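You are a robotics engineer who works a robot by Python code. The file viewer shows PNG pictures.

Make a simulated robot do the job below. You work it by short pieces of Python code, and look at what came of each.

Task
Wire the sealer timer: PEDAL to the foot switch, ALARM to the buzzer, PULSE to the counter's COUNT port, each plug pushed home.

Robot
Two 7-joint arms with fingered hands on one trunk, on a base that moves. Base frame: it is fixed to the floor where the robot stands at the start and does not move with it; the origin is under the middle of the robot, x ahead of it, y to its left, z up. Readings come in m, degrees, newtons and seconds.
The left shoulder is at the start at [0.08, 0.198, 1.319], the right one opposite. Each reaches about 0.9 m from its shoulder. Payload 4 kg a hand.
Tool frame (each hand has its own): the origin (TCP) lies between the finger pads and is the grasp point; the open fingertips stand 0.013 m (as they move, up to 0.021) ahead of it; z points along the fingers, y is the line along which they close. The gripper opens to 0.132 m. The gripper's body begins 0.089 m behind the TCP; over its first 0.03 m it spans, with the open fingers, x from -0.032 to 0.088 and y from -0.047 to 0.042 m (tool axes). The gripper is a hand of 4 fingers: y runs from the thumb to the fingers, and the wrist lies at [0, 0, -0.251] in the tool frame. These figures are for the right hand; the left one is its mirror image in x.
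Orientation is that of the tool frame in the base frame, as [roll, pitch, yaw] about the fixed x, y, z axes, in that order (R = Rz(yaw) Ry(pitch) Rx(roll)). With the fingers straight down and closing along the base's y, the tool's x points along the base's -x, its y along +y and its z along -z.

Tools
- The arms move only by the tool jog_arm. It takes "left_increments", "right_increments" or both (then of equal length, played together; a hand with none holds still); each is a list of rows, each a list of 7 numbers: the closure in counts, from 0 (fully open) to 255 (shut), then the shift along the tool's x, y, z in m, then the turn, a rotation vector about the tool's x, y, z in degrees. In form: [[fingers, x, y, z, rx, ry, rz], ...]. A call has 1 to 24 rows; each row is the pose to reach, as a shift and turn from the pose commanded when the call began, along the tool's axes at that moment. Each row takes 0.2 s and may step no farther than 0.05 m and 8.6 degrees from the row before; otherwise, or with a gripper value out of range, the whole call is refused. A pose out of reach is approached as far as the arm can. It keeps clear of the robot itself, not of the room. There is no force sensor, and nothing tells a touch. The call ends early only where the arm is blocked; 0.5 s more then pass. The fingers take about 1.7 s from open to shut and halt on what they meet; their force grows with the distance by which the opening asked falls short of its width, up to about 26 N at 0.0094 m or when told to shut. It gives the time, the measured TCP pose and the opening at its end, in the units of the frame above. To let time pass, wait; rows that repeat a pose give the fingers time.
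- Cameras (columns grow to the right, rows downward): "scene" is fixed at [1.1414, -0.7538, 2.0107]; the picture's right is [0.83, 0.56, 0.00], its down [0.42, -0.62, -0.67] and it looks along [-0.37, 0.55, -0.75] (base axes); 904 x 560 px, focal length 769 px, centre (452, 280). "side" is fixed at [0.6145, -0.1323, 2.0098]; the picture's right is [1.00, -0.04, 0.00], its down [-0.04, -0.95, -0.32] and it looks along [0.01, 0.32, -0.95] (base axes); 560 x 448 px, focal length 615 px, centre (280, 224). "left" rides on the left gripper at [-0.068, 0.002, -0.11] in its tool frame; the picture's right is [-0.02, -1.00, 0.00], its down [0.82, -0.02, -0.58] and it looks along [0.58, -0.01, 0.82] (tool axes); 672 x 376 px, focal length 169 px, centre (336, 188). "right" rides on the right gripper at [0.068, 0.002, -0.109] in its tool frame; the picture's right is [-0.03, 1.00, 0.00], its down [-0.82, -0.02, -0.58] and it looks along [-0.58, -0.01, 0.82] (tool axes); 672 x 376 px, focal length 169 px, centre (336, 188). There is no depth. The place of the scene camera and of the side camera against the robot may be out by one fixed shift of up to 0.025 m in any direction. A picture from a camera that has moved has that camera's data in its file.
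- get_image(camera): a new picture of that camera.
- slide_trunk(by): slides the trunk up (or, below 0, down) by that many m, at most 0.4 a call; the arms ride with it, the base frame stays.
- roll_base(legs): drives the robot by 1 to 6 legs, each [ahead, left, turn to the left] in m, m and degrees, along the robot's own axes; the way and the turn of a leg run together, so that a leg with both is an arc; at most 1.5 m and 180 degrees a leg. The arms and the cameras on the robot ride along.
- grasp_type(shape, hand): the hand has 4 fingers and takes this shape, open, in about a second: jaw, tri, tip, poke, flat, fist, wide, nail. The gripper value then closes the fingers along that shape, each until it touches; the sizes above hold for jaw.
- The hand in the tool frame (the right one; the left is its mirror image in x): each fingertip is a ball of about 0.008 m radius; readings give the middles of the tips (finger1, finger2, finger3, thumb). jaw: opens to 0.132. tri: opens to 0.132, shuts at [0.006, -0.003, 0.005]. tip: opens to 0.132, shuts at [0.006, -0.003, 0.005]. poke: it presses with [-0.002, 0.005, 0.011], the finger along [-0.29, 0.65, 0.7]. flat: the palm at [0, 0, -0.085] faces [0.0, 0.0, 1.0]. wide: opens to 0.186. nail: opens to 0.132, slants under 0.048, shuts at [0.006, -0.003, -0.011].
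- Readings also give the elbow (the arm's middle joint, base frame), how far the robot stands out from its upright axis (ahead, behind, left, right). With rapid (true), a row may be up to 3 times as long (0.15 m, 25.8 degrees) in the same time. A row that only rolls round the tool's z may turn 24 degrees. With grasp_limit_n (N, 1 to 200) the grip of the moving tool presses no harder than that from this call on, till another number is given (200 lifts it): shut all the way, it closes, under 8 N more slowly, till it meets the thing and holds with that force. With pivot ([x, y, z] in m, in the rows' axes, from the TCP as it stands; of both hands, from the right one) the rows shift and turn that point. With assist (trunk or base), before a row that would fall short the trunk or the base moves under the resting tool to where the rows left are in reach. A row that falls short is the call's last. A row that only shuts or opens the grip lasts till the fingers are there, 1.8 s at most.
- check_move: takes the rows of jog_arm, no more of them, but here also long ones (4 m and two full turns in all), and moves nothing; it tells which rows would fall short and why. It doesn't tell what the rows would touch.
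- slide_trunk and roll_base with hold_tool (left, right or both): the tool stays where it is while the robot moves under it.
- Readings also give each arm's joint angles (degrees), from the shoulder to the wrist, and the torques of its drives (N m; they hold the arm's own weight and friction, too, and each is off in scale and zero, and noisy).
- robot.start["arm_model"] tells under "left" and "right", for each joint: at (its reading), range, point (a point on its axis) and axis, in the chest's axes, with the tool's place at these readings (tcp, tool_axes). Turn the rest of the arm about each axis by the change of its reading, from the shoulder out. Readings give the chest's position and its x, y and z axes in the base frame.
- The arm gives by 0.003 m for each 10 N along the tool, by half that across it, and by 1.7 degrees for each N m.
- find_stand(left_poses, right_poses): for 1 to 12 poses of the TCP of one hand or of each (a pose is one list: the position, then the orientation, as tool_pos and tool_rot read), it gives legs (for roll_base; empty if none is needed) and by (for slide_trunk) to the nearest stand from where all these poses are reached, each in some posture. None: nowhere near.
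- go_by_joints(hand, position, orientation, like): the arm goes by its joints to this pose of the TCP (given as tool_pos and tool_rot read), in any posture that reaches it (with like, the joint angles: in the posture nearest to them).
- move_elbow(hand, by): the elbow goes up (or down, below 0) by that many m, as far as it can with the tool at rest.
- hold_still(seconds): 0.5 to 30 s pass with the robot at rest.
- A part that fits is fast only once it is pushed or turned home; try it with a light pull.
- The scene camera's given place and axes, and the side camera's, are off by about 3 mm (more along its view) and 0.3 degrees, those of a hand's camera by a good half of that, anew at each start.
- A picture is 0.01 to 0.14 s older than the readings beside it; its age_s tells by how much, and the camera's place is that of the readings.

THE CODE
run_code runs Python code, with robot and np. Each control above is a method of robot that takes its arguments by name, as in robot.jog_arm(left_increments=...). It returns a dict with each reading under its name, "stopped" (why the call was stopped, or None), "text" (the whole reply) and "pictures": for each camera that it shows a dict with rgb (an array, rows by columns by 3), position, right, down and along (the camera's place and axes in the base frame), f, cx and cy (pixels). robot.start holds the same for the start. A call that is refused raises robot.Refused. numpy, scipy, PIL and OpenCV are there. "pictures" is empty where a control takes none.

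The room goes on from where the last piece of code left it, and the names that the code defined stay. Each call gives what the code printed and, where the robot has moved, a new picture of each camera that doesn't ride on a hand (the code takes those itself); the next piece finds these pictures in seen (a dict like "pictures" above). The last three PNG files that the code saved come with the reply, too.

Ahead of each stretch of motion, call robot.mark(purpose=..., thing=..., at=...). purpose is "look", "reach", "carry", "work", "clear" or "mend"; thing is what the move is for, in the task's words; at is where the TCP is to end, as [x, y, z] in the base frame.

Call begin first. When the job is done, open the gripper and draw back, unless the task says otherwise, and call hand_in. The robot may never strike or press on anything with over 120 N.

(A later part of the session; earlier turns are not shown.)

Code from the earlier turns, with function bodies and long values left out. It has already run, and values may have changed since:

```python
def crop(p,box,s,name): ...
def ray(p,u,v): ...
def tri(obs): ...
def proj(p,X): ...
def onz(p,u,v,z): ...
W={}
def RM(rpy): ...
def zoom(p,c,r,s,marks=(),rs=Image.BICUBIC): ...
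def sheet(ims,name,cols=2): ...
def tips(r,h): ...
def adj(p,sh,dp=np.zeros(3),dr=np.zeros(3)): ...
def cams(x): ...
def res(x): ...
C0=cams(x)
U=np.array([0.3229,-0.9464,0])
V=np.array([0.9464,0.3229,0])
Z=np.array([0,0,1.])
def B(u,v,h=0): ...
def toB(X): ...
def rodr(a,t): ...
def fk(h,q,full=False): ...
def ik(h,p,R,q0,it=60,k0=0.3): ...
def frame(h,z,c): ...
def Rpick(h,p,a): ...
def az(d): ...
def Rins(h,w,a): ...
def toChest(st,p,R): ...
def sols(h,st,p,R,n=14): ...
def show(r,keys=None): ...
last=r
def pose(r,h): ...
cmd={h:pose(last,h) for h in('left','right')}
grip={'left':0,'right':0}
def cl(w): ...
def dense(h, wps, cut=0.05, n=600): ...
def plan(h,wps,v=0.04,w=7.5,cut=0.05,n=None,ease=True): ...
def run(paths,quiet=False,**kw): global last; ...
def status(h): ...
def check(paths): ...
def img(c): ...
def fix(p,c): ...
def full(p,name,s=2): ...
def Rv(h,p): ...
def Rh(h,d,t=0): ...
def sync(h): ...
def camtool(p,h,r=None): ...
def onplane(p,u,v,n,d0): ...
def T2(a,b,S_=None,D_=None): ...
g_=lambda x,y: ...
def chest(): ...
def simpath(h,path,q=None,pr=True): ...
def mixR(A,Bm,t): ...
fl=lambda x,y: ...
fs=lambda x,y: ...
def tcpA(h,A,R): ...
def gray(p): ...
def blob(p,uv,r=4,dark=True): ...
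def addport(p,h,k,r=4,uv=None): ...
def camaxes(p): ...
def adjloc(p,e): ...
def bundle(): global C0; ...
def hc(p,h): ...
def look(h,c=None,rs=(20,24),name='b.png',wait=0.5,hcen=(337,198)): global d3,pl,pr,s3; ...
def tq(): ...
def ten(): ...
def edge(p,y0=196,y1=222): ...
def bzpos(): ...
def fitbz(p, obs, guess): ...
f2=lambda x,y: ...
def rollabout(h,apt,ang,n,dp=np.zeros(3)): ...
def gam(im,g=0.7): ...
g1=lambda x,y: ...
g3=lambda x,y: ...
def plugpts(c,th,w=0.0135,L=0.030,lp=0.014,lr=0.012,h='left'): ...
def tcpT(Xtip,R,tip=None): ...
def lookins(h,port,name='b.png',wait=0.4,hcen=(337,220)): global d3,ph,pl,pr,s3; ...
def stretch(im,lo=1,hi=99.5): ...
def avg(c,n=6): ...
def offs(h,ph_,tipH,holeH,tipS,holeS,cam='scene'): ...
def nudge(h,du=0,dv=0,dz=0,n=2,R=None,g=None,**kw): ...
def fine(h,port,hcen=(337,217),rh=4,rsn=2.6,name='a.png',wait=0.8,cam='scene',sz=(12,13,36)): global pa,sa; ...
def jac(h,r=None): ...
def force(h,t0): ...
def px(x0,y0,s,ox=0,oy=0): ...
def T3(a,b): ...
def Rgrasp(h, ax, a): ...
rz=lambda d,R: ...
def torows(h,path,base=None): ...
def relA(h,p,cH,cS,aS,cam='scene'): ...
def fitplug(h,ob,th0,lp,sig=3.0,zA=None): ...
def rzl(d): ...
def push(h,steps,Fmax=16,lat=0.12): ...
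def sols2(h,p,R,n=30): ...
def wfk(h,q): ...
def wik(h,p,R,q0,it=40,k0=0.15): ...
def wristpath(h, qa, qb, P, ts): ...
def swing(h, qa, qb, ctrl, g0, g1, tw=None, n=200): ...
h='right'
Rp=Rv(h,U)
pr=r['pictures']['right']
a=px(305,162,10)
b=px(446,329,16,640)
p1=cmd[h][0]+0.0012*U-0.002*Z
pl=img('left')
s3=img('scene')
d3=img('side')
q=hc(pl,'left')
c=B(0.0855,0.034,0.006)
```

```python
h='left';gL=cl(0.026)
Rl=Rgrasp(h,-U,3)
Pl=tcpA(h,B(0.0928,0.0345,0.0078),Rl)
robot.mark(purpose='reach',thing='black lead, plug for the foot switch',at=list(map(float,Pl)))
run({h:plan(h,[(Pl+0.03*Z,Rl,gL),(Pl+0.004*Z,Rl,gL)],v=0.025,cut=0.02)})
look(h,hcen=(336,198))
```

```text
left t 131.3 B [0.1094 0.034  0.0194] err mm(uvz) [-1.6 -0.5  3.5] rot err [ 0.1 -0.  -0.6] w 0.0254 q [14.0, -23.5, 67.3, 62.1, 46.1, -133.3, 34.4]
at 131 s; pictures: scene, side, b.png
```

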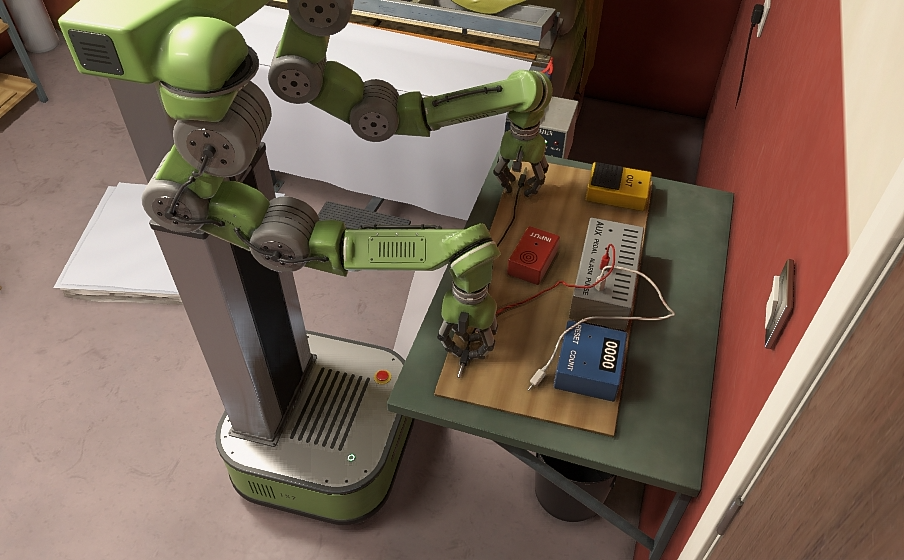

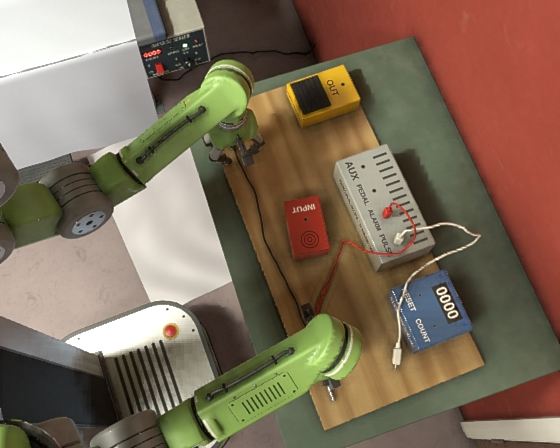

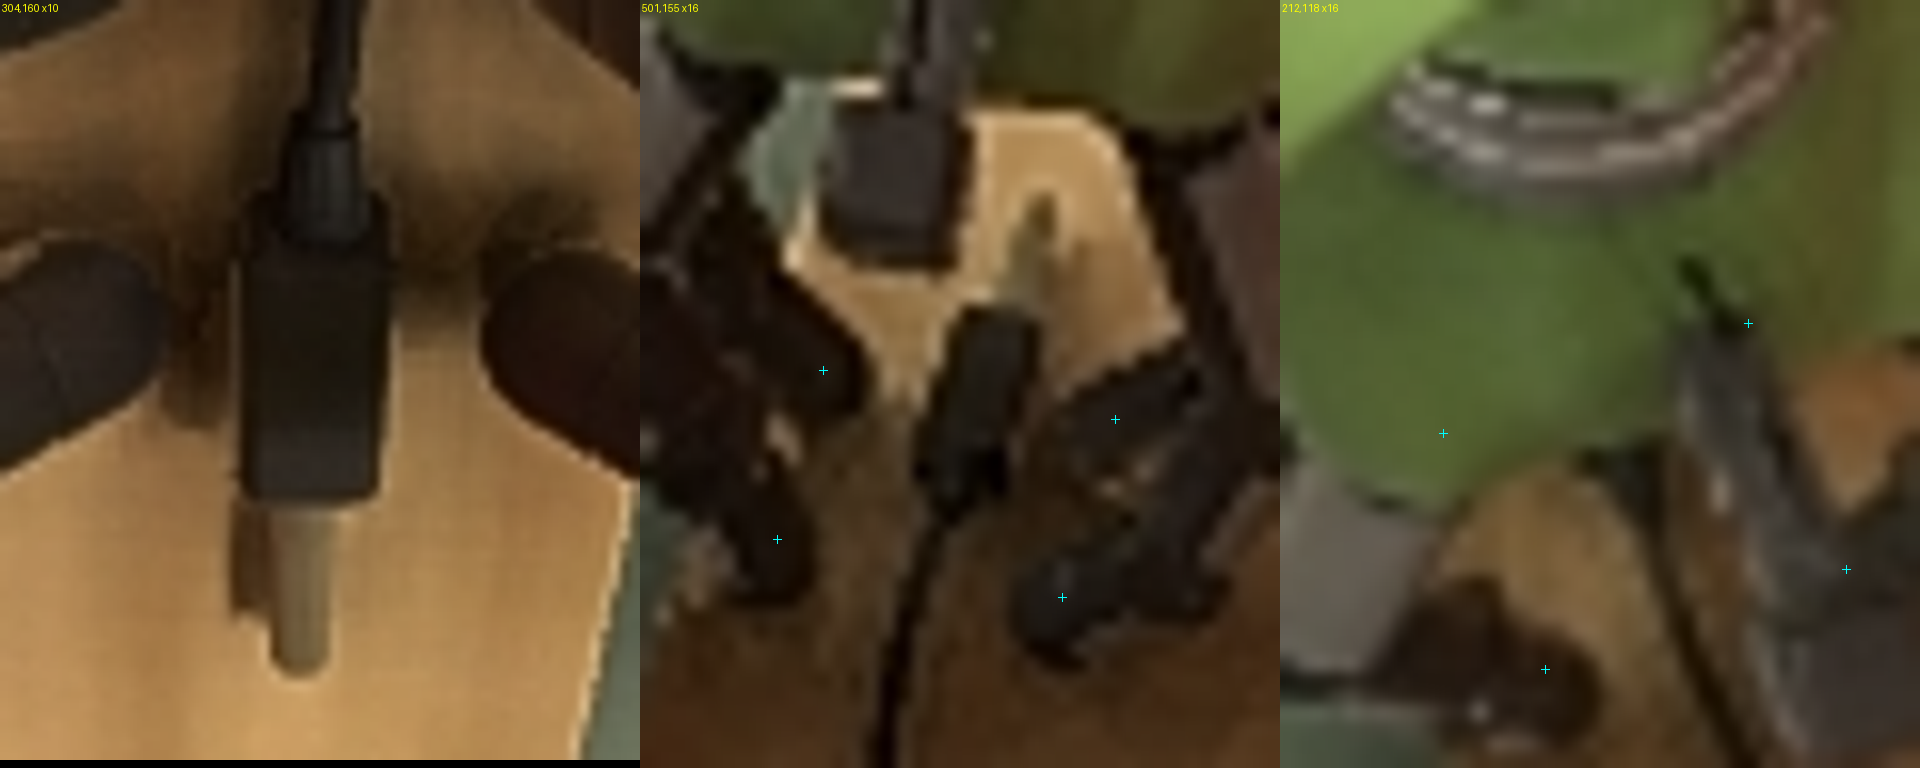

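```python
a=px(304,160,10);b=px(501,155,16,640)
d=relA(h,pl,a(310,503),b(1000,307),b(966,397))
d=relA(h,pl,a(320,262),b(968,437),b(966,397))
```

```text
plug [0.0721 0.035  0.0158] A [0.0945 0.0345 0.0175] res [0.0004 0.0002] plug-A tool [0.0222 0.0007 0.0028]
plug [0.0966 0.0353 0.012 ] A [0.0945 0.0345 0.0175] res [0.0001 0.0002] plug-A tool [-0.0025  0.0008  0.0053]
at 131 s; pictures: none, as the robot has not moved
```

```python
p1=cmd[h][0]+1e-3*(-0.7*U+0.6*V-7.0*Z)
run({h:[(p1+0.003*Z,Rl,gL),(p1,Rl,gL),(p1,Rl,cl(0.022)),(p1,Rl,255)]})
look(h,hcen=(336,198),wait=0.8);print(last['left_fingertips'])
```

```text
left t 133.1 B [0.109  0.0339 0.0134] err mm(uvz) [-1.3 -1.2  4.5] rot err [ 0.2  0.1 -0.7] w 0.0137 q [14.1, -23.1, 66.1, 62.3, 45.0, -131.8, 33.4]
[[-0.0184, 0.0027, -0.0007], [0.0179, 0.0112, 0.0024], [0.0177, -0.0113, 0.0033], [-0.018, -0.0057, 0.0012]]
at 134 s; pictures: scene, side, b.png
```

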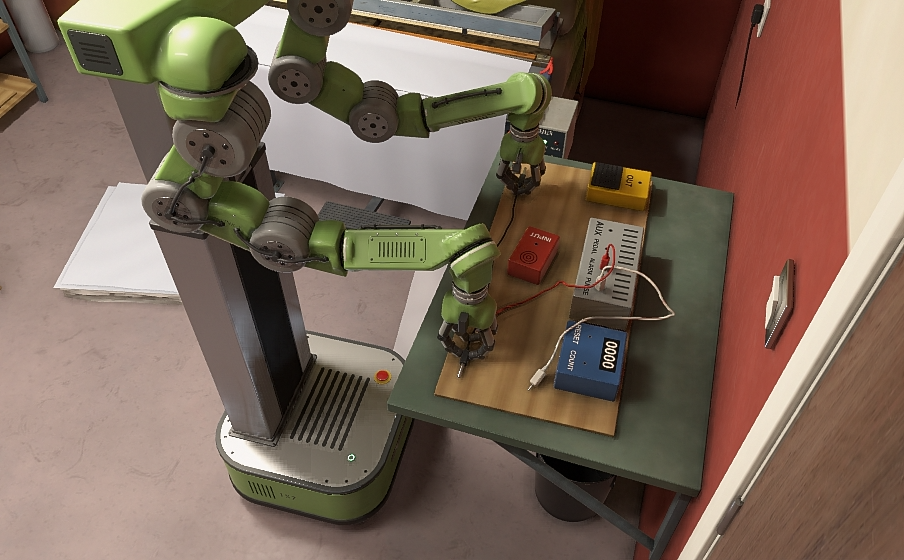

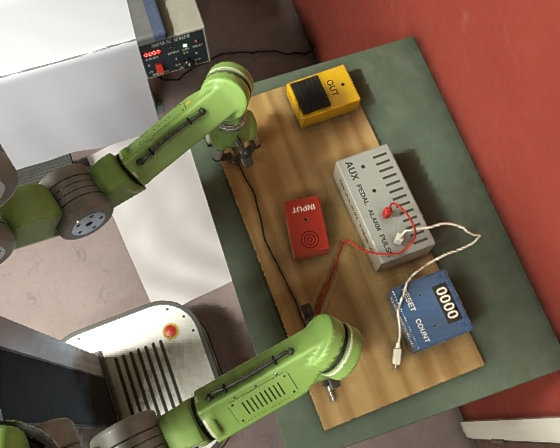

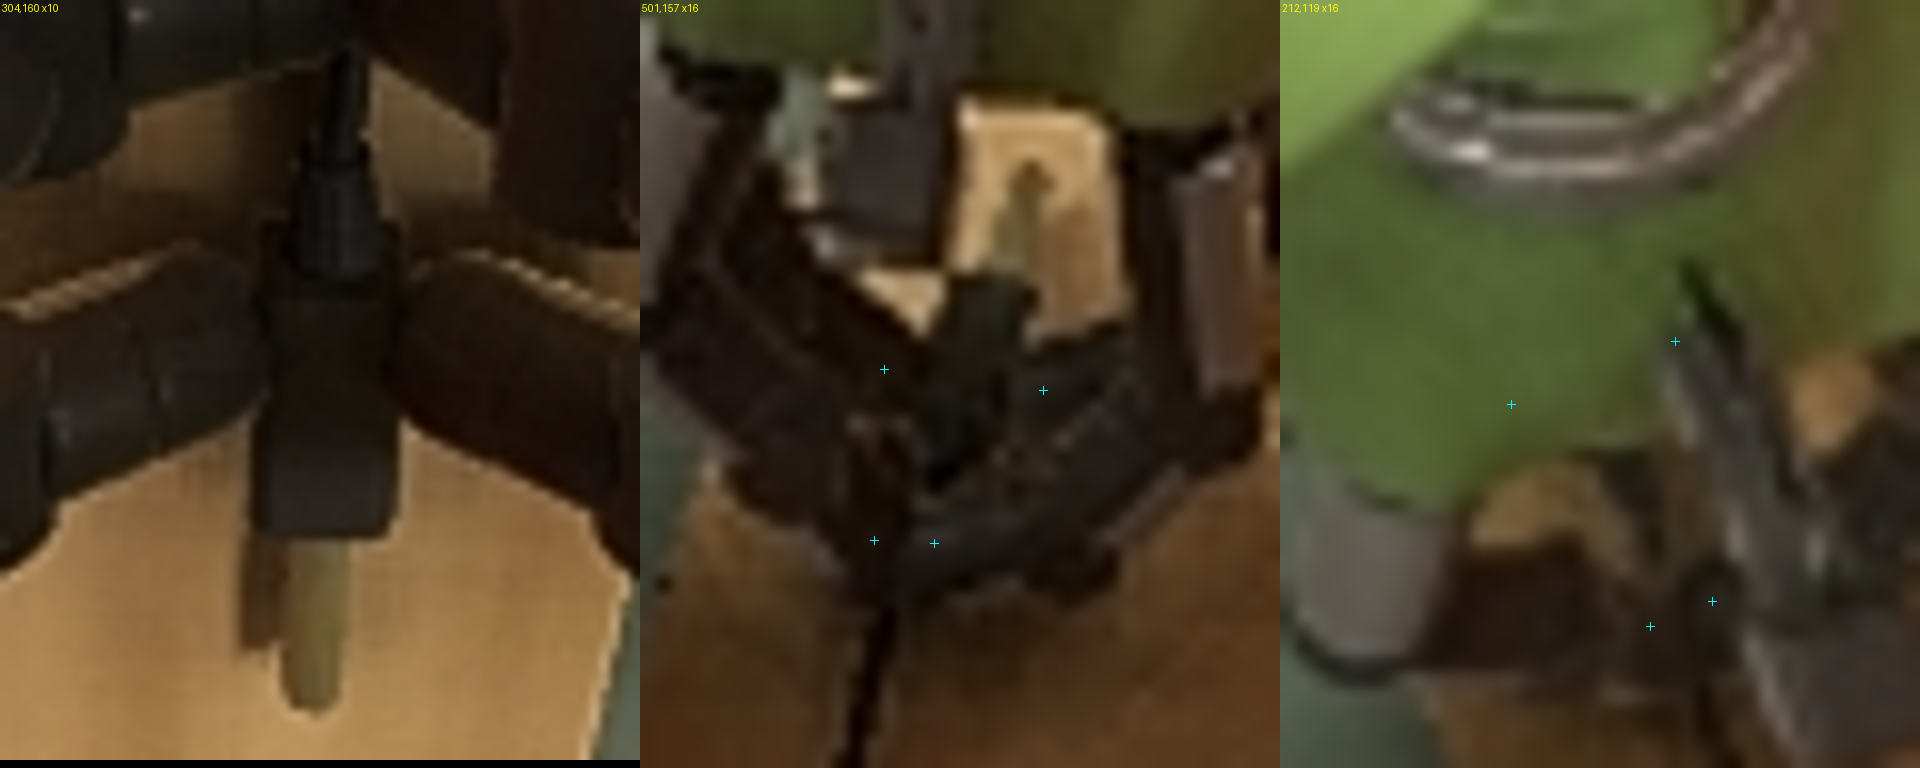

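```python
h='right'
print(last['right_fingertips'],last['right_grip_width'])
pr=img(h);a=px(305,162,10)
TIP,pitch=fitplug(h,dict(rt=np.array(a(321,180)),nb=np.array(a(332,575)),tip=np.array(a(339,750))),0,0.030,zA=0.004)
p0,R0=cmd[h]
Ri=Rh(h,-4,0);Pi=tcpT(W['pedal']+0.015*Z,Ri);print(np.round(toB(Pi),3))
pa_=p0+0.035*Z-0.012*U
qa,_=wik(h,pa_,R0,last['right_joint angles']);qb,_=wik(h,Pi+0.02*Z-0.01*V,Ri,[-45,10,20,60,82,55,-20]);print(np.round(qa),np.round(qb))
wp,qq=swing(h,qa,qb,[pa_,B(0.49,0.075,0.11),B(0.395,0.15,0.19),B(0.315,0.215,0.215),Pi+0.02*Z-0.01*V],255,255,tw=[0,0.22,0.5,0.78,1])
path=plan(h,[(pa_,R0,255)]+wp[1:-1]+[(Pi+0.02*Z-0.01*V,Ri,255),(Pi,Ri,255)],cut=0.04,w=7,v=0.035)
print(len(path));qs=simpath(h,path,pr=False);c_,Rc=chest()
tailL=B(0.11,0.034,0.006)
for (p,R,_),q in zip(path,qs):
    print(np.round(toB(p),3),'tip',np.round(toB(p+R@TIP),3),'wrist',np.round(toB(p-0.251*R[:,2]),2),np.round(q).astype(int),'elb',np.round(toB(c_+Rc@fk(h,q,True)[3][3]),2),'span',round(np.linalg.norm(p-tailL),3))
```

```text
[[0.0177, 0.0042, -0.0004], [-0.0181, 0.0109, 0.0028], [-0.018, -0.0129, 0.0034], [0.018, -0.0097, 0.0019]] 0.0144
centre [-0.0273 -0.0006  0.0049] pitch 1.4 tip [-0.0723 -0.0006  0.0061] [ 0.3 -1.1  0.1  2.2 -0.4 -0.9  0.5  0.7]
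[0.313 0.24  0.158]
[  -8.  -33.   84.   54.   49. -133.   57.] [-45.   7.  24.  65.  80.  58. -24.]
24
[0.564 0.031 0.027] tip [0.637 0.031 0.021] wrist [0.56 0.03 0.28] [  -7  -35   86   48   44 -125   51] elb [ 0.6  -0.27  0.26] span 0.455
[0.552 0.035 0.052] tip [0.624 0.033 0.041] wrist [0.57 0.02 0.3 ] [  -7  -36   88   53   48 -127   54] elb [ 0.61 -0.28  0.26] span 0.444
[0.542 0.041 0.06 ] tip [0.613 0.037 0.044] wrist [0.58 0.01 0.31] [  -5  -38   86   59   51 -124   54] elb [ 0.61 -0.29  0.25] span 0.436
[0.533 0.047 0.07 ] tip [0.601 0.042 0.046] wrist [0.59 0.   0.31] [  -4  -40   83   66   53 -120   53] elb [ 0.61 -0.3   0.25] span 0.428
[0.523 0.053 0.079] tip [0.589 0.049 0.05 ] wrist [ 0.6  -0.01  0.31] [  -2  -42   80   72   54 -115   51] elb [ 0.61 -0.31  0.24] span 0.419
[0.512 0.06  0.089] tip [0.575 0.056 0.054] wrist [ 0.6  -0.03  0.31] [  -1  -43   76   78   56 -109   49] elb [ 0.61 -0.32  0.23] span 0.411
[0.501 0.067 0.1  ] tip [0.561 0.065 0.059] wrist [ 0.61 -0.04  0.3 ] [   0  -43   72   83   57 -102   46] elb [ 0.61 -0.33  0.22] span 0.403
[0.49  0.075 0.11 ] tip [0.546 0.075 0.065] wrist [ 0.61 -0.05  0.29] [  0 -43  68  87  57 -96  44] elb [ 0.61 -0.34  0.21] span 0.396
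[0.477 0.085 0.122] tip [0.53  0.087 0.073] wrist [ 0.61 -0.05  0.29] [  0 -43  64  91  58 -88  41] elb [ 0.61 -0.35  0.21] span 0.388
[0.464 0.095 0.135] tip [0.512 0.101 0.082] wrist [ 0.6  -0.06  0.28] [ -1 -41  60  93  59 -80  38] elb [ 0.61 -0.36  0.2 ] span 0.381
[0.449 0.106 0.148] tip [0.493 0.116 0.091] wrist [ 0.6  -0.06  0.26] [ -3 -40  55  94  59 -71  34] elb [ 0.61 -0.36  0.19] span 0.375
[0.434 0.119 0.161] tip [0.473 0.132 0.102] wrist [ 0.59 -0.06  0.25] [ -5 -37  52  95  60 -62  31] elb [ 0.62 -0.36  0.19] span 0.369
[0.417 0.133 0.175] tip [0.451 0.149 0.113] wrist [ 0.57 -0.05  0.24] [ -8 -35  48  94  60 -52  27] elb [ 0.62 -0.35  0.18] span 0.364
[0.398 0.147 0.188] tip [0.428 0.167 0.124] wrist [ 0.55 -0.05  0.22] [-11 -31  44  93  60 -42  24] elb [ 0.62 -0.34  0.17] span 0.359
[0.378 0.163 0.199] tip [0.402 0.185 0.135] wrist [ 0.53 -0.04  0.21] [-16 -27  40  90  60 -30  20] elb [ 0.61 -0.33  0.17] span 0.355
[0.358 0.179 0.209] tip [0.376 0.203 0.143] wrist [ 0.5  -0.03  0.2 ] [-20 -22  37  87  58 -18  19] elb [ 0.61 -0.31  0.16] span 0.352
[0.338 0.195 0.215] tip [0.353 0.219 0.148] wrist [ 0.46 -0.02  0.19] [-26 -19  40  79  52  -5  21] elb [ 0.6  -0.3   0.17] span 0.349
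[0.323 0.208 0.216] tip [0.334 0.231 0.149] wrist [ 0.42 -0.02  0.18] [-30 -22  55  60  46  10  22] elb [ 0.58 -0.28  0.2 ] span 0.346
[0.313 0.217 0.213] tip [0.321 0.238 0.144] wrist [ 0.39 -0.02  0.17] [-35 -21  63  47  51  23  14] elb [ 0.57 -0.27  0.21] span 0.343
[0.309 0.223 0.206] tip [0.315 0.241 0.136] wrist [ 0.36 -0.02  0.17] [-38 -17  64  39  57  34   7] elb [ 0.55 -0.26  0.22] span 0.34
[0.309 0.226 0.197] tip [0.313 0.241 0.126] wrist [ 0.34 -0.02  0.17] [-41 -14  64  34  62  43   1] elb [ 0.54 -0.25  0.23] span 0.336
[0.311 0.228 0.188] tip [0.312 0.238 0.116] wrist [ 0.31 -0.02  0.17] [-43 -10  63  31  66  51  -4] elb [ 0.52 -0.24  0.24] span 0.333
[0.313 0.234 0.169] tip [0.312 0.241 0.097] wrist [ 0.3  -0.02  0.17] [-45  -4  59  27  69  58  -6] elb [ 0.51 -0.23  0.24] span 0.328
[0.313 0.24  0.158] tip [0.312 0.246 0.086] wrist [ 0.3  -0.01  0.16] [-44  -1  56  27  68  58  -5] elb [ 0.5  -0.22  0.24] span 0.326
at 137 s; pictures: none, as the robot has not moved
```

```python
c=robot.check_move(right_increments=torows(h,path));print(c['text'][:200])
if 'every row' in c['text']:
    robot.mark(purpose='carry',thing='black plug to PEDAL',at=list(map(float,Pi)))
    run({h:path})
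    if last['stopped']: sync(h)
    lookins(h,'pedal',wait=0.8,hcen=(338,228))
```

```text
every row is in reach
right fingertips at the last pose, as now bent (base frame): [[0.804, 0.291, 1.025], [0.809, 0.285, 0.989], [0.803, 0.307, 0.989], [0.803, 0.304, 1.025]]
right t 144.5 B [0.3129 0.2395 0.1604] err mm(uvz) [ 0.3 -0.2  2.1] rot err [0.4 0.4 0. ] w 0.0106 q [-44.6, 1.1, 43.1, 42.7, 71.4, 57.1, -10.6]
tip-port mm [ 0.3  0.3 17.1]
at 144 s; pictures: scene, side, b.png
```

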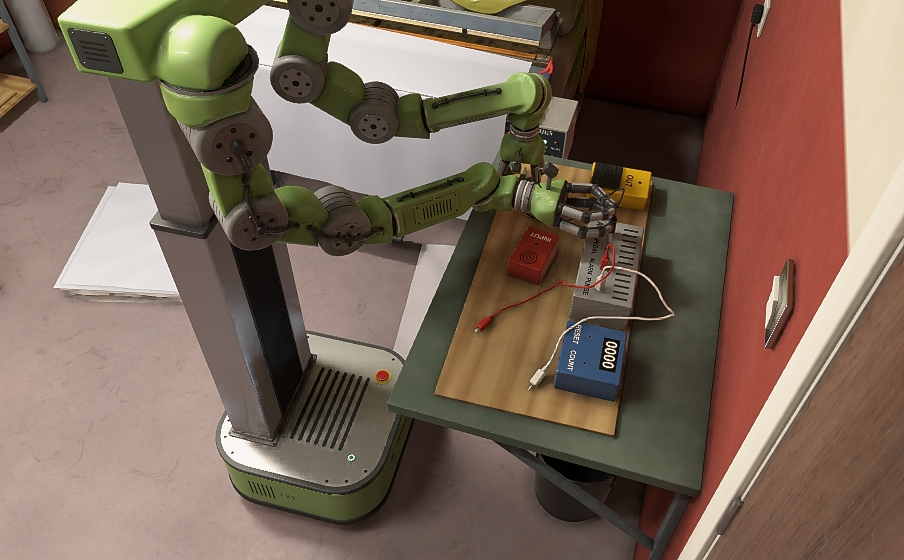

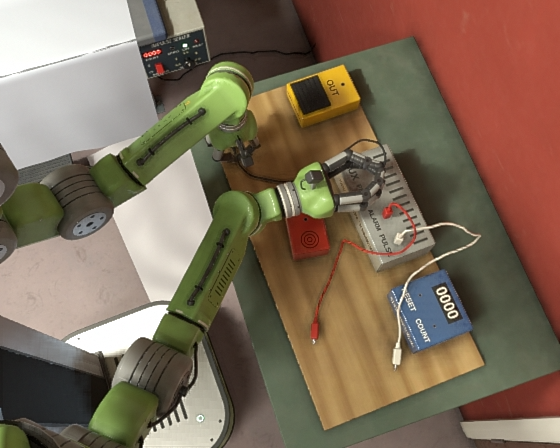

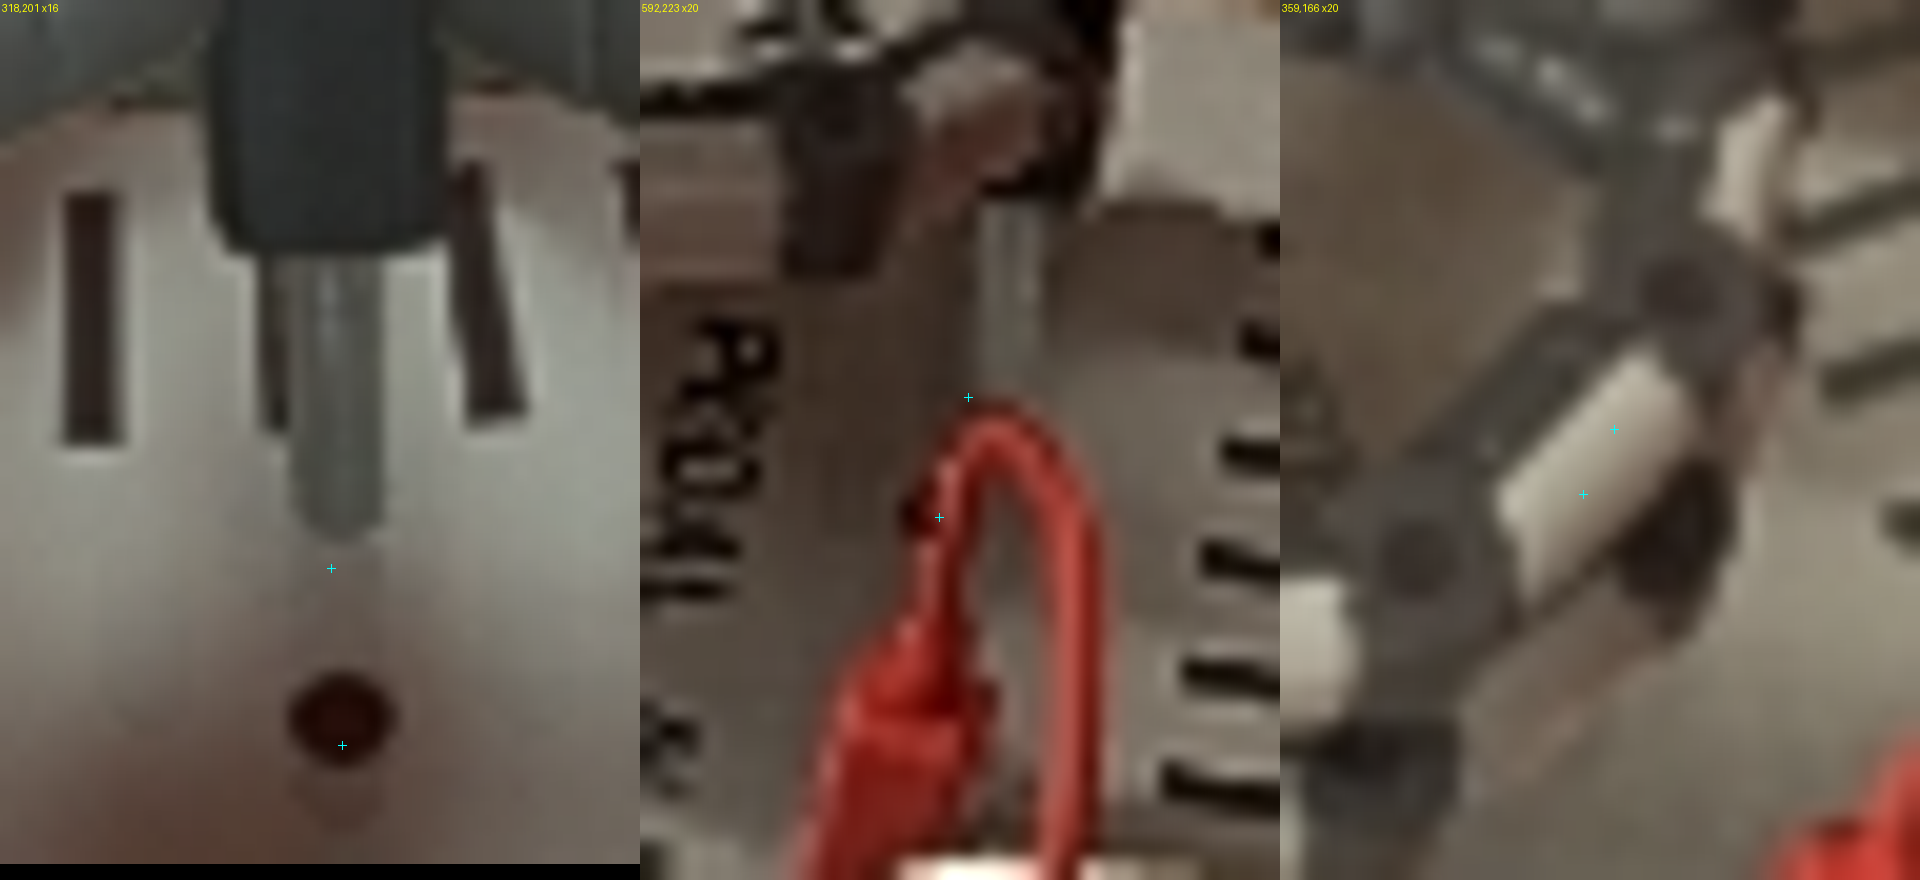

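```python
pa=img(h);sa=img('scene')
sheet([stretch(zoom(pa,(338,215),(20,40),12),1),stretch(zoom(sa,(609,237),(14,16),30),1)],'a.png',2)
def pinline(h,pa,pH,pS,cam='scene'):
    # pin axis = cut of the two planes through its image lines
    q=hc(pa,h);o1,d1=ray(q,*pH[0]);_,d2=ray(q,*pH[1]);n1=np.cross(d1,d2);n1/=np.linalg.norm(n1)
    out=[]
    for uv in pS:
        o,d=ray(C0[cam],*uv);out.append(o+d*((o1-o)@n1)/(d@n1))
    ax=out[1]-out[0];ax/=np.linalg.norm(ax);t,R=pose(last,h)
    print('pts',[np.round(toB(x),4) for x in out],'axis uvz',np.round([ax@U,ax@V,ax[2]],3),'in tool',np.round(R.T@ax,3));return out,ax
a=px(318,201,16);b=px(592,223,20,640)
o,ax=pinline(h,pa,[a(330,255),a(340,520)],[b(1013,205),b(1008,390)])
```

```text
pts [array([0.3124, 0.2463, 0.1142]), array([0.3128, 0.2497, 0.0903])] axis uvz [ 0.018  0.138 -0.99 ] in tool [-0.991  0.01   0.132]
at 144 s; pictures: a.png
```

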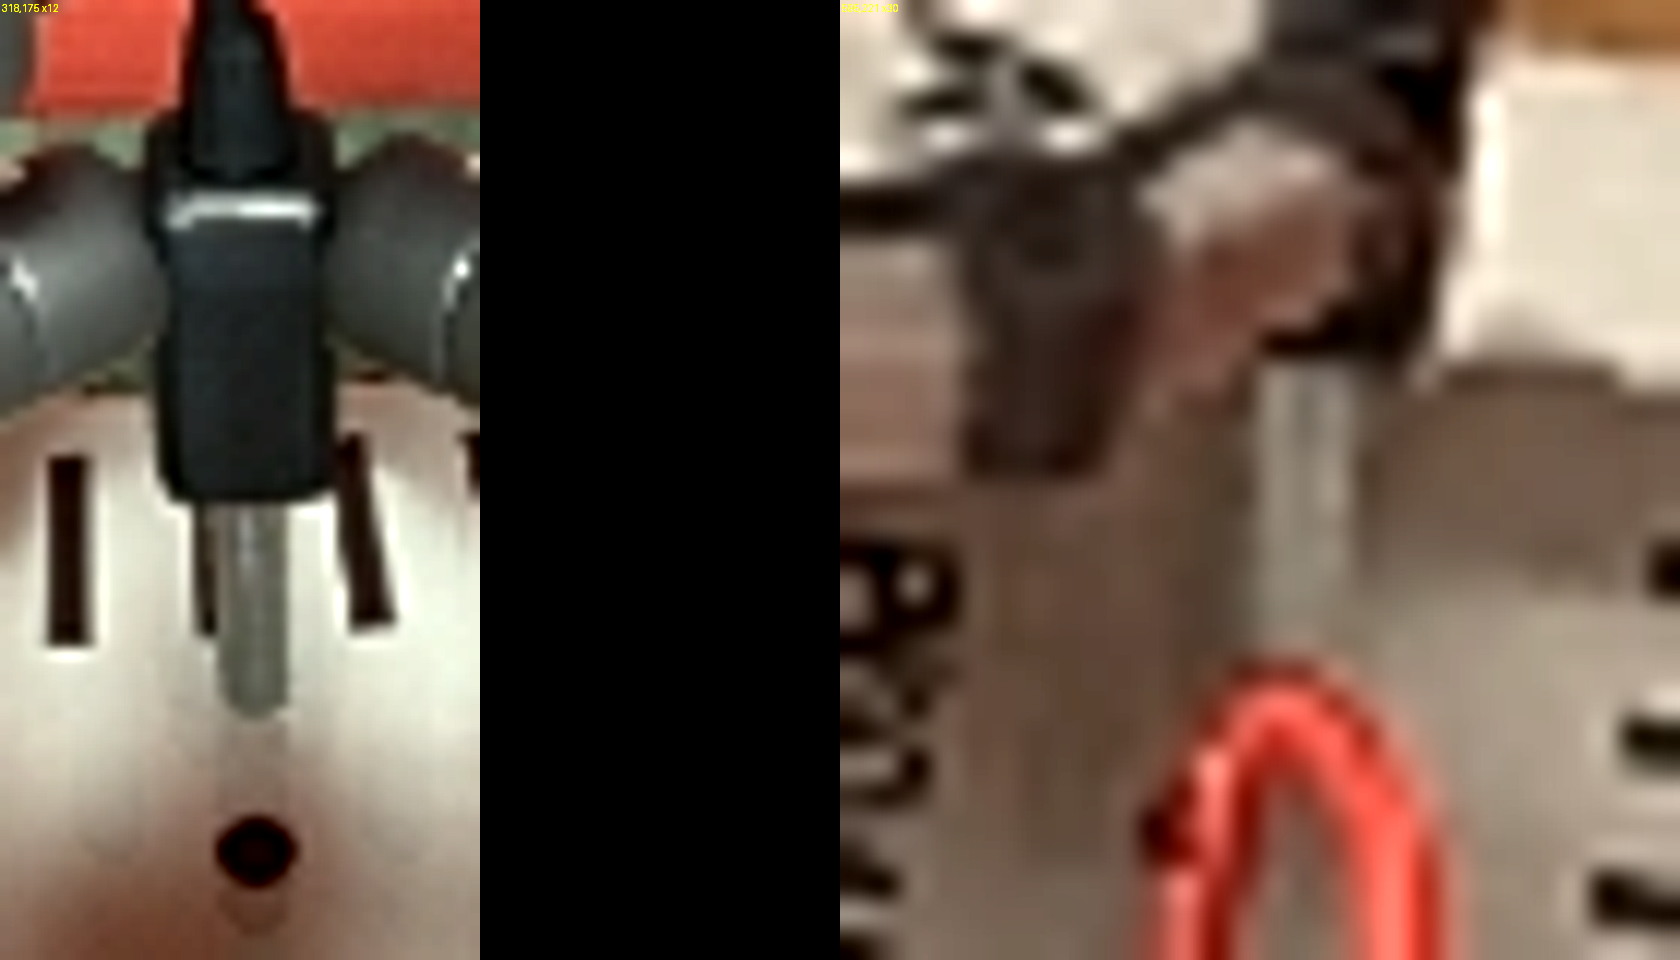

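```python
def tipon(h,pa,o,ax,uv,r=0.0025):
    # centre of the pin's rounded end on its axis, then the end itself
    oo,d=ray(hc(pa,h),*uv);M=np.array([ax,-d]).T;s=np.linalg.lstsq(M,oo-o,rcond=None)[0];return o+ax*(s[0]+r)
a=px(318,175,12);b=px(595,221,30,840)
o,ax=pinline(h,pa,[a(250,510),a(255,685)],[b(1306,380),b(1300,600)])
Tp=tipon(h,pa,o[0],ax,a(255,686))
hH=blob(pa,a(256,851),4.5);H,e=tri([(hc(pa,h),*hH),(C0['scene'],*proj(C0['scene'],W['pedal']))])
print(np.round(toB(Tp),4),np.round(toB(H),4),e,np.round(toB(onz(hc(pa,h),*hH,W['pedal'][2])),4))
t,R=pose(last,h);TIP=R.T@(Tp-t);print(TIP)
```

```text
pts [array([0.3125, 0.2463, 0.1133]), array([0.3128, 0.2489, 0.0943])] axis uvz [ 0.013  0.137 -0.99 ] in tool [-0.991  0.005  0.131]
[0.3129 0.2496 0.0892] [0.3127 0.2464 0.0721] [0.000613137383655595, 0.0006131373836557835] [0.3125 0.2478 0.0711]
[-0.07126647 -0.00064754  0.00962499]
at 144 s; pictures: none, as the robot has not moved
```

```python
def movetip(h,du,dv,dz,R=None,**kw):
    p0,R0=cmd[h];R=R0 if R is None else R
    return plan(h,[(p0+R0@TIP+1e-3*(du*U+dv*V+dz*Z)-R@TIP,R,grip[h])],**kw)
Ri=Rh(h,-4,7)
path=movetip(h,-0.2,-3.2,-13,Ri,n=4)
robot.mark(purpose='carry',thing='black plug to PEDAL',at=list(map(float,path[-1][0])))
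run({h:path})
fine(h,'pedal',hcen=(339,232),sz=(12,13,36))
```

```text
right t 145.6 B [0.3116 0.2451 0.1455] err mm(uvz) [-1.4 -0.2 -0.4] rot err [0.1 0.1 0. ] w 0.0106 q [-44.0, 0.6, 47.6, 40.3, 82.7, 56.5, -19.0]
pred hole [339.3  235.22] [606.96 248.89] tip px [338.61 233.14]
at 146 s; pictures: scene, side, a.png
```

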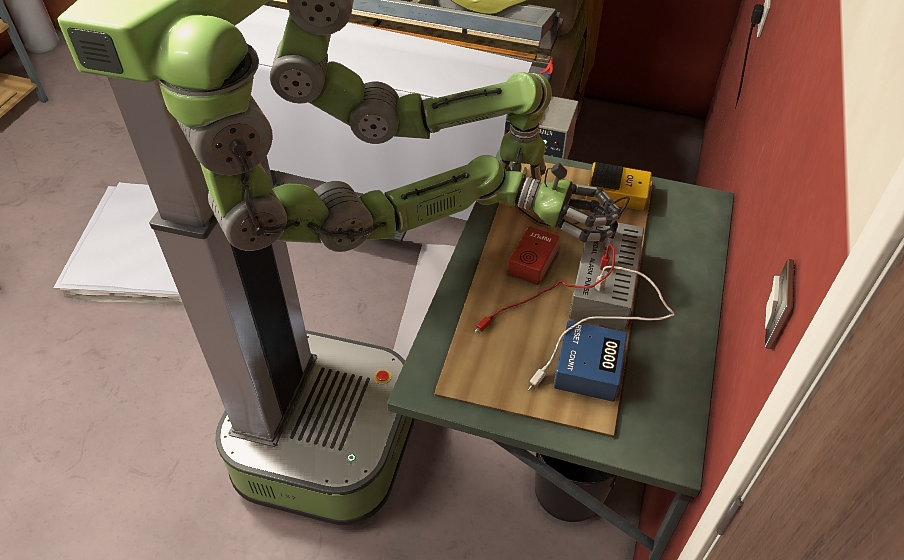

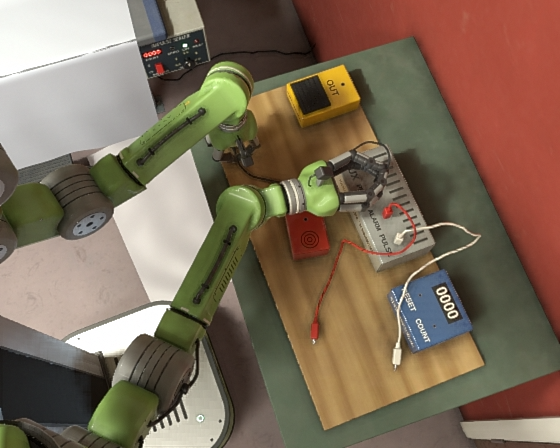

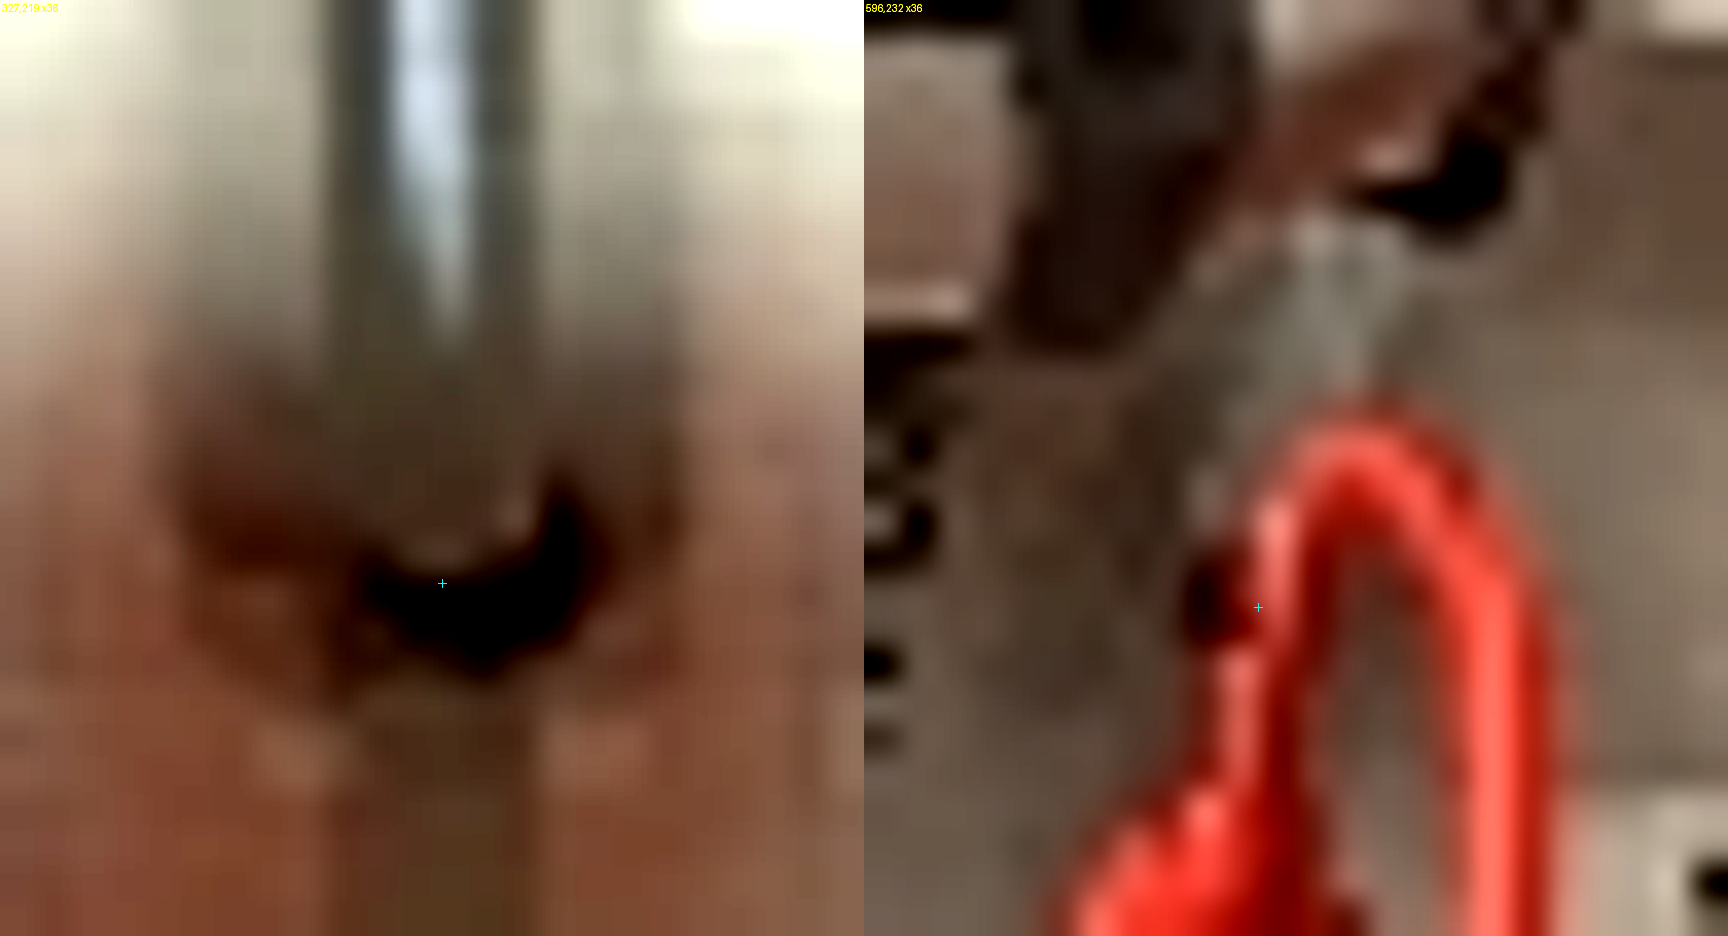

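```python
T0=np.array(last['right_joint torques'])
robot.mark(purpose='work',thing='black plug into PEDAL',at=list(map(float,cmd[h][0]-0.032*Z)))
p0,R0=cmd[h]
run({h:[(p0+1e-3*(1.3*U-0.5*Z),R0,255),(p0+1e-3*(1.3*U-3*Z),R0,255),(p0+1e-3*(1.3*U-6*Z),R0,255),(p0+1e-3*(1.3*U-9*Z),R0,255)]})
print(force(h,T0));fine(h,'pedal',hcen=(339,226),sz=(12,13,36),wait=0.3)
```

```text
right t 146.9 B [0.3123 0.2453 0.1366] err mm(uvz) [-2.   0.  -0.3] rot err [0.2 0.2 0.1] w 0.0106 q [-43.9, 1.3, 46.0, 39.9, 81.7, 56.2, -17.1]
[ 0.6 -3.6  1. ]
pred hole [339.09 231.37] [606.96 248.89] tip px [338.61 233.14]
at 147 s; pictures: scene, side, a.png
```

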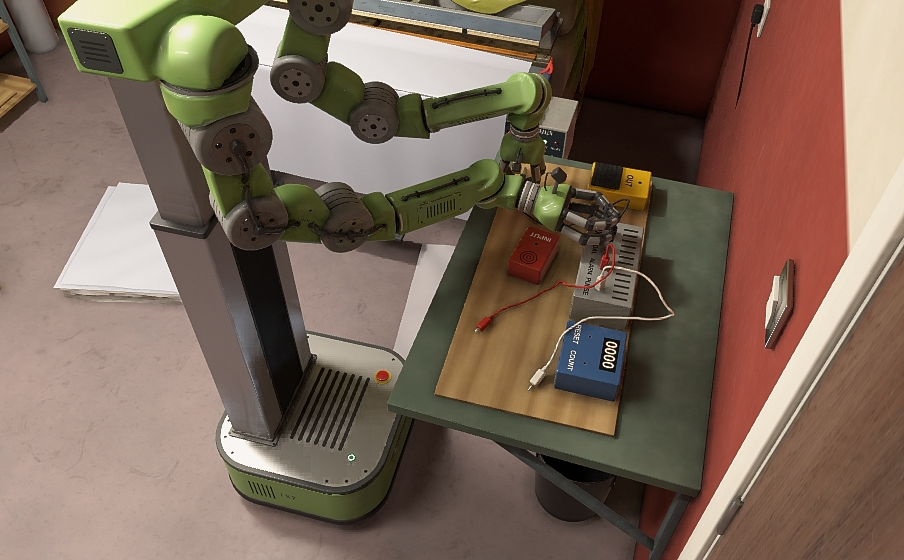

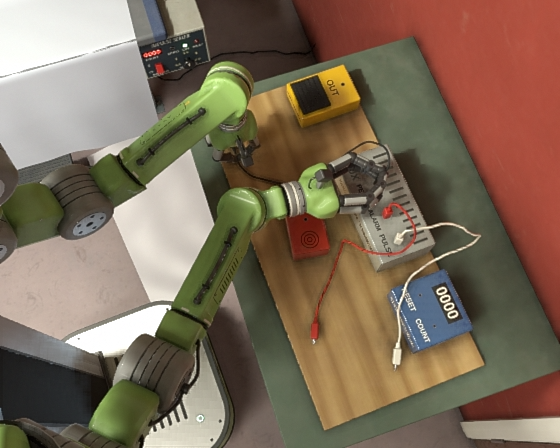

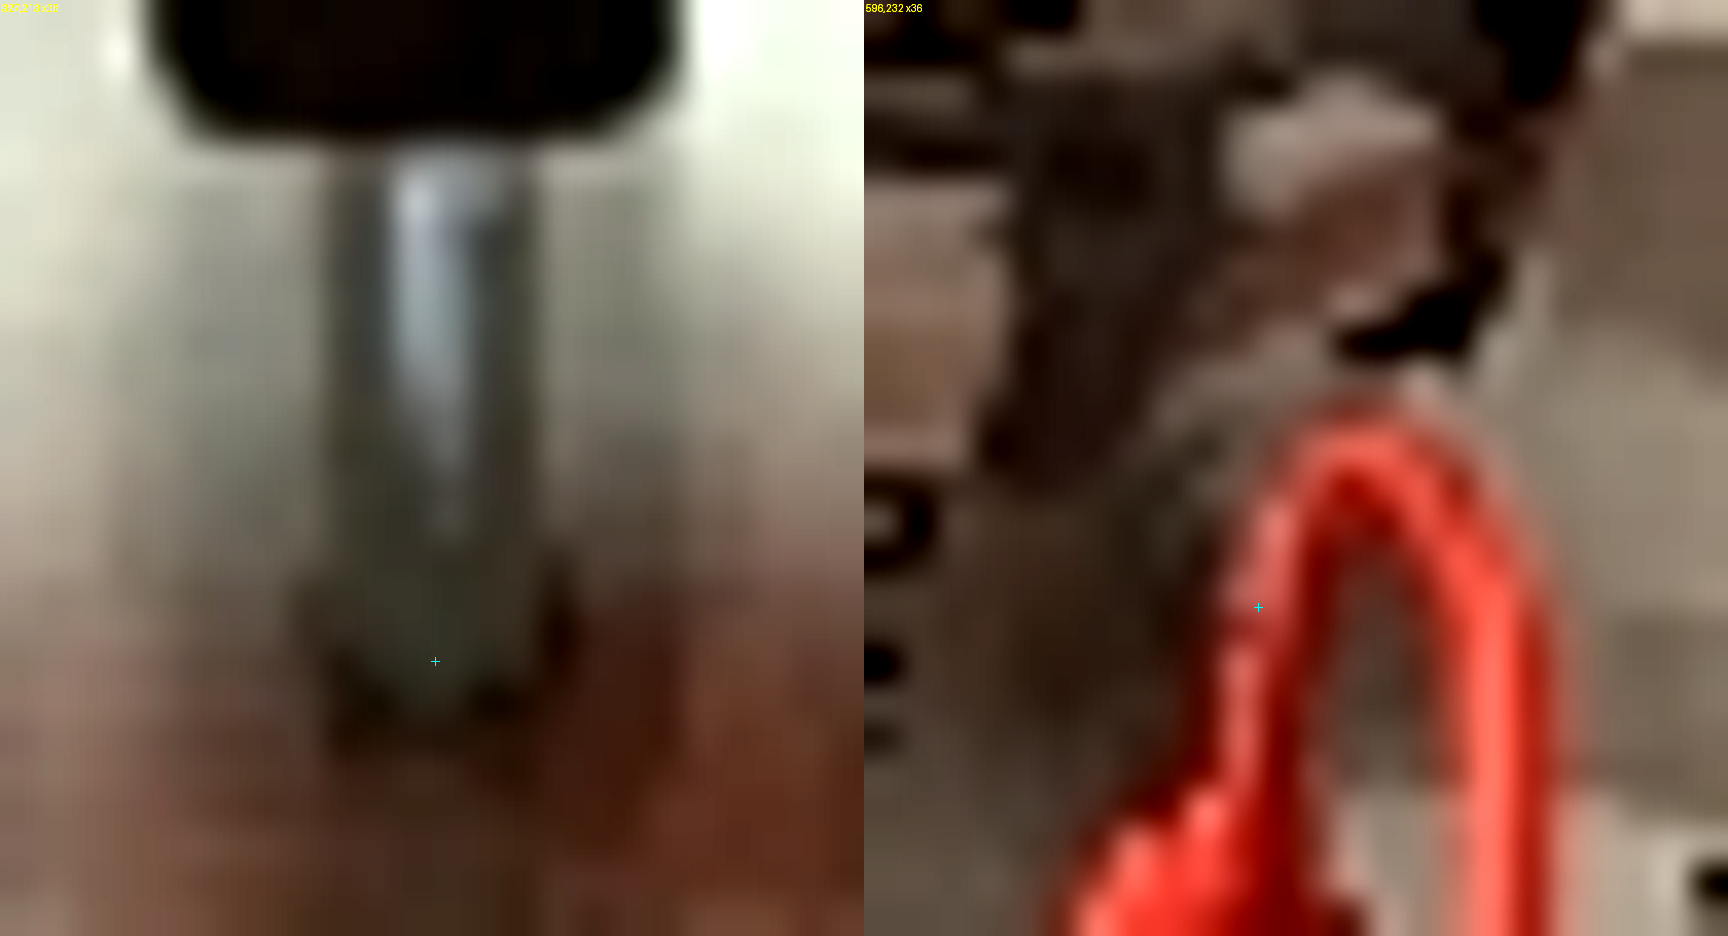

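```python
T0=np.array(last['right_joint torques'])
push(h,[14,9,6,5,4],Fmax=18)
fine(h,'pedal',hcen=(339,217),sz=(12,13,36),wait=0.3)
```

```text
cmd h 0.1229 meas [0.3125 0.2453 0.1302] F [ -0.1   4.1 -10.2]
cmd h 0.1139 meas [0.3122 0.2421 0.1224] F [ -1.6   8.5 -14.6]
cmd h 0.1079 meas [0.3119 0.2431 0.1168] F [ -1.2   5.2 -13.2]
cmd h 0.1029 meas [0.3122 0.2428 0.1111] F [ -0.8   5.3 -13.2]
cmd h 0.0989 meas [0.3123 0.2424 0.111 ] F [ -0.7   3.7 -15.1]
pred hole [338.87 214.85] [606.96 248.89] tip px [338.61 233.14]
at 151 s; pictures: scene, side, a.png
```

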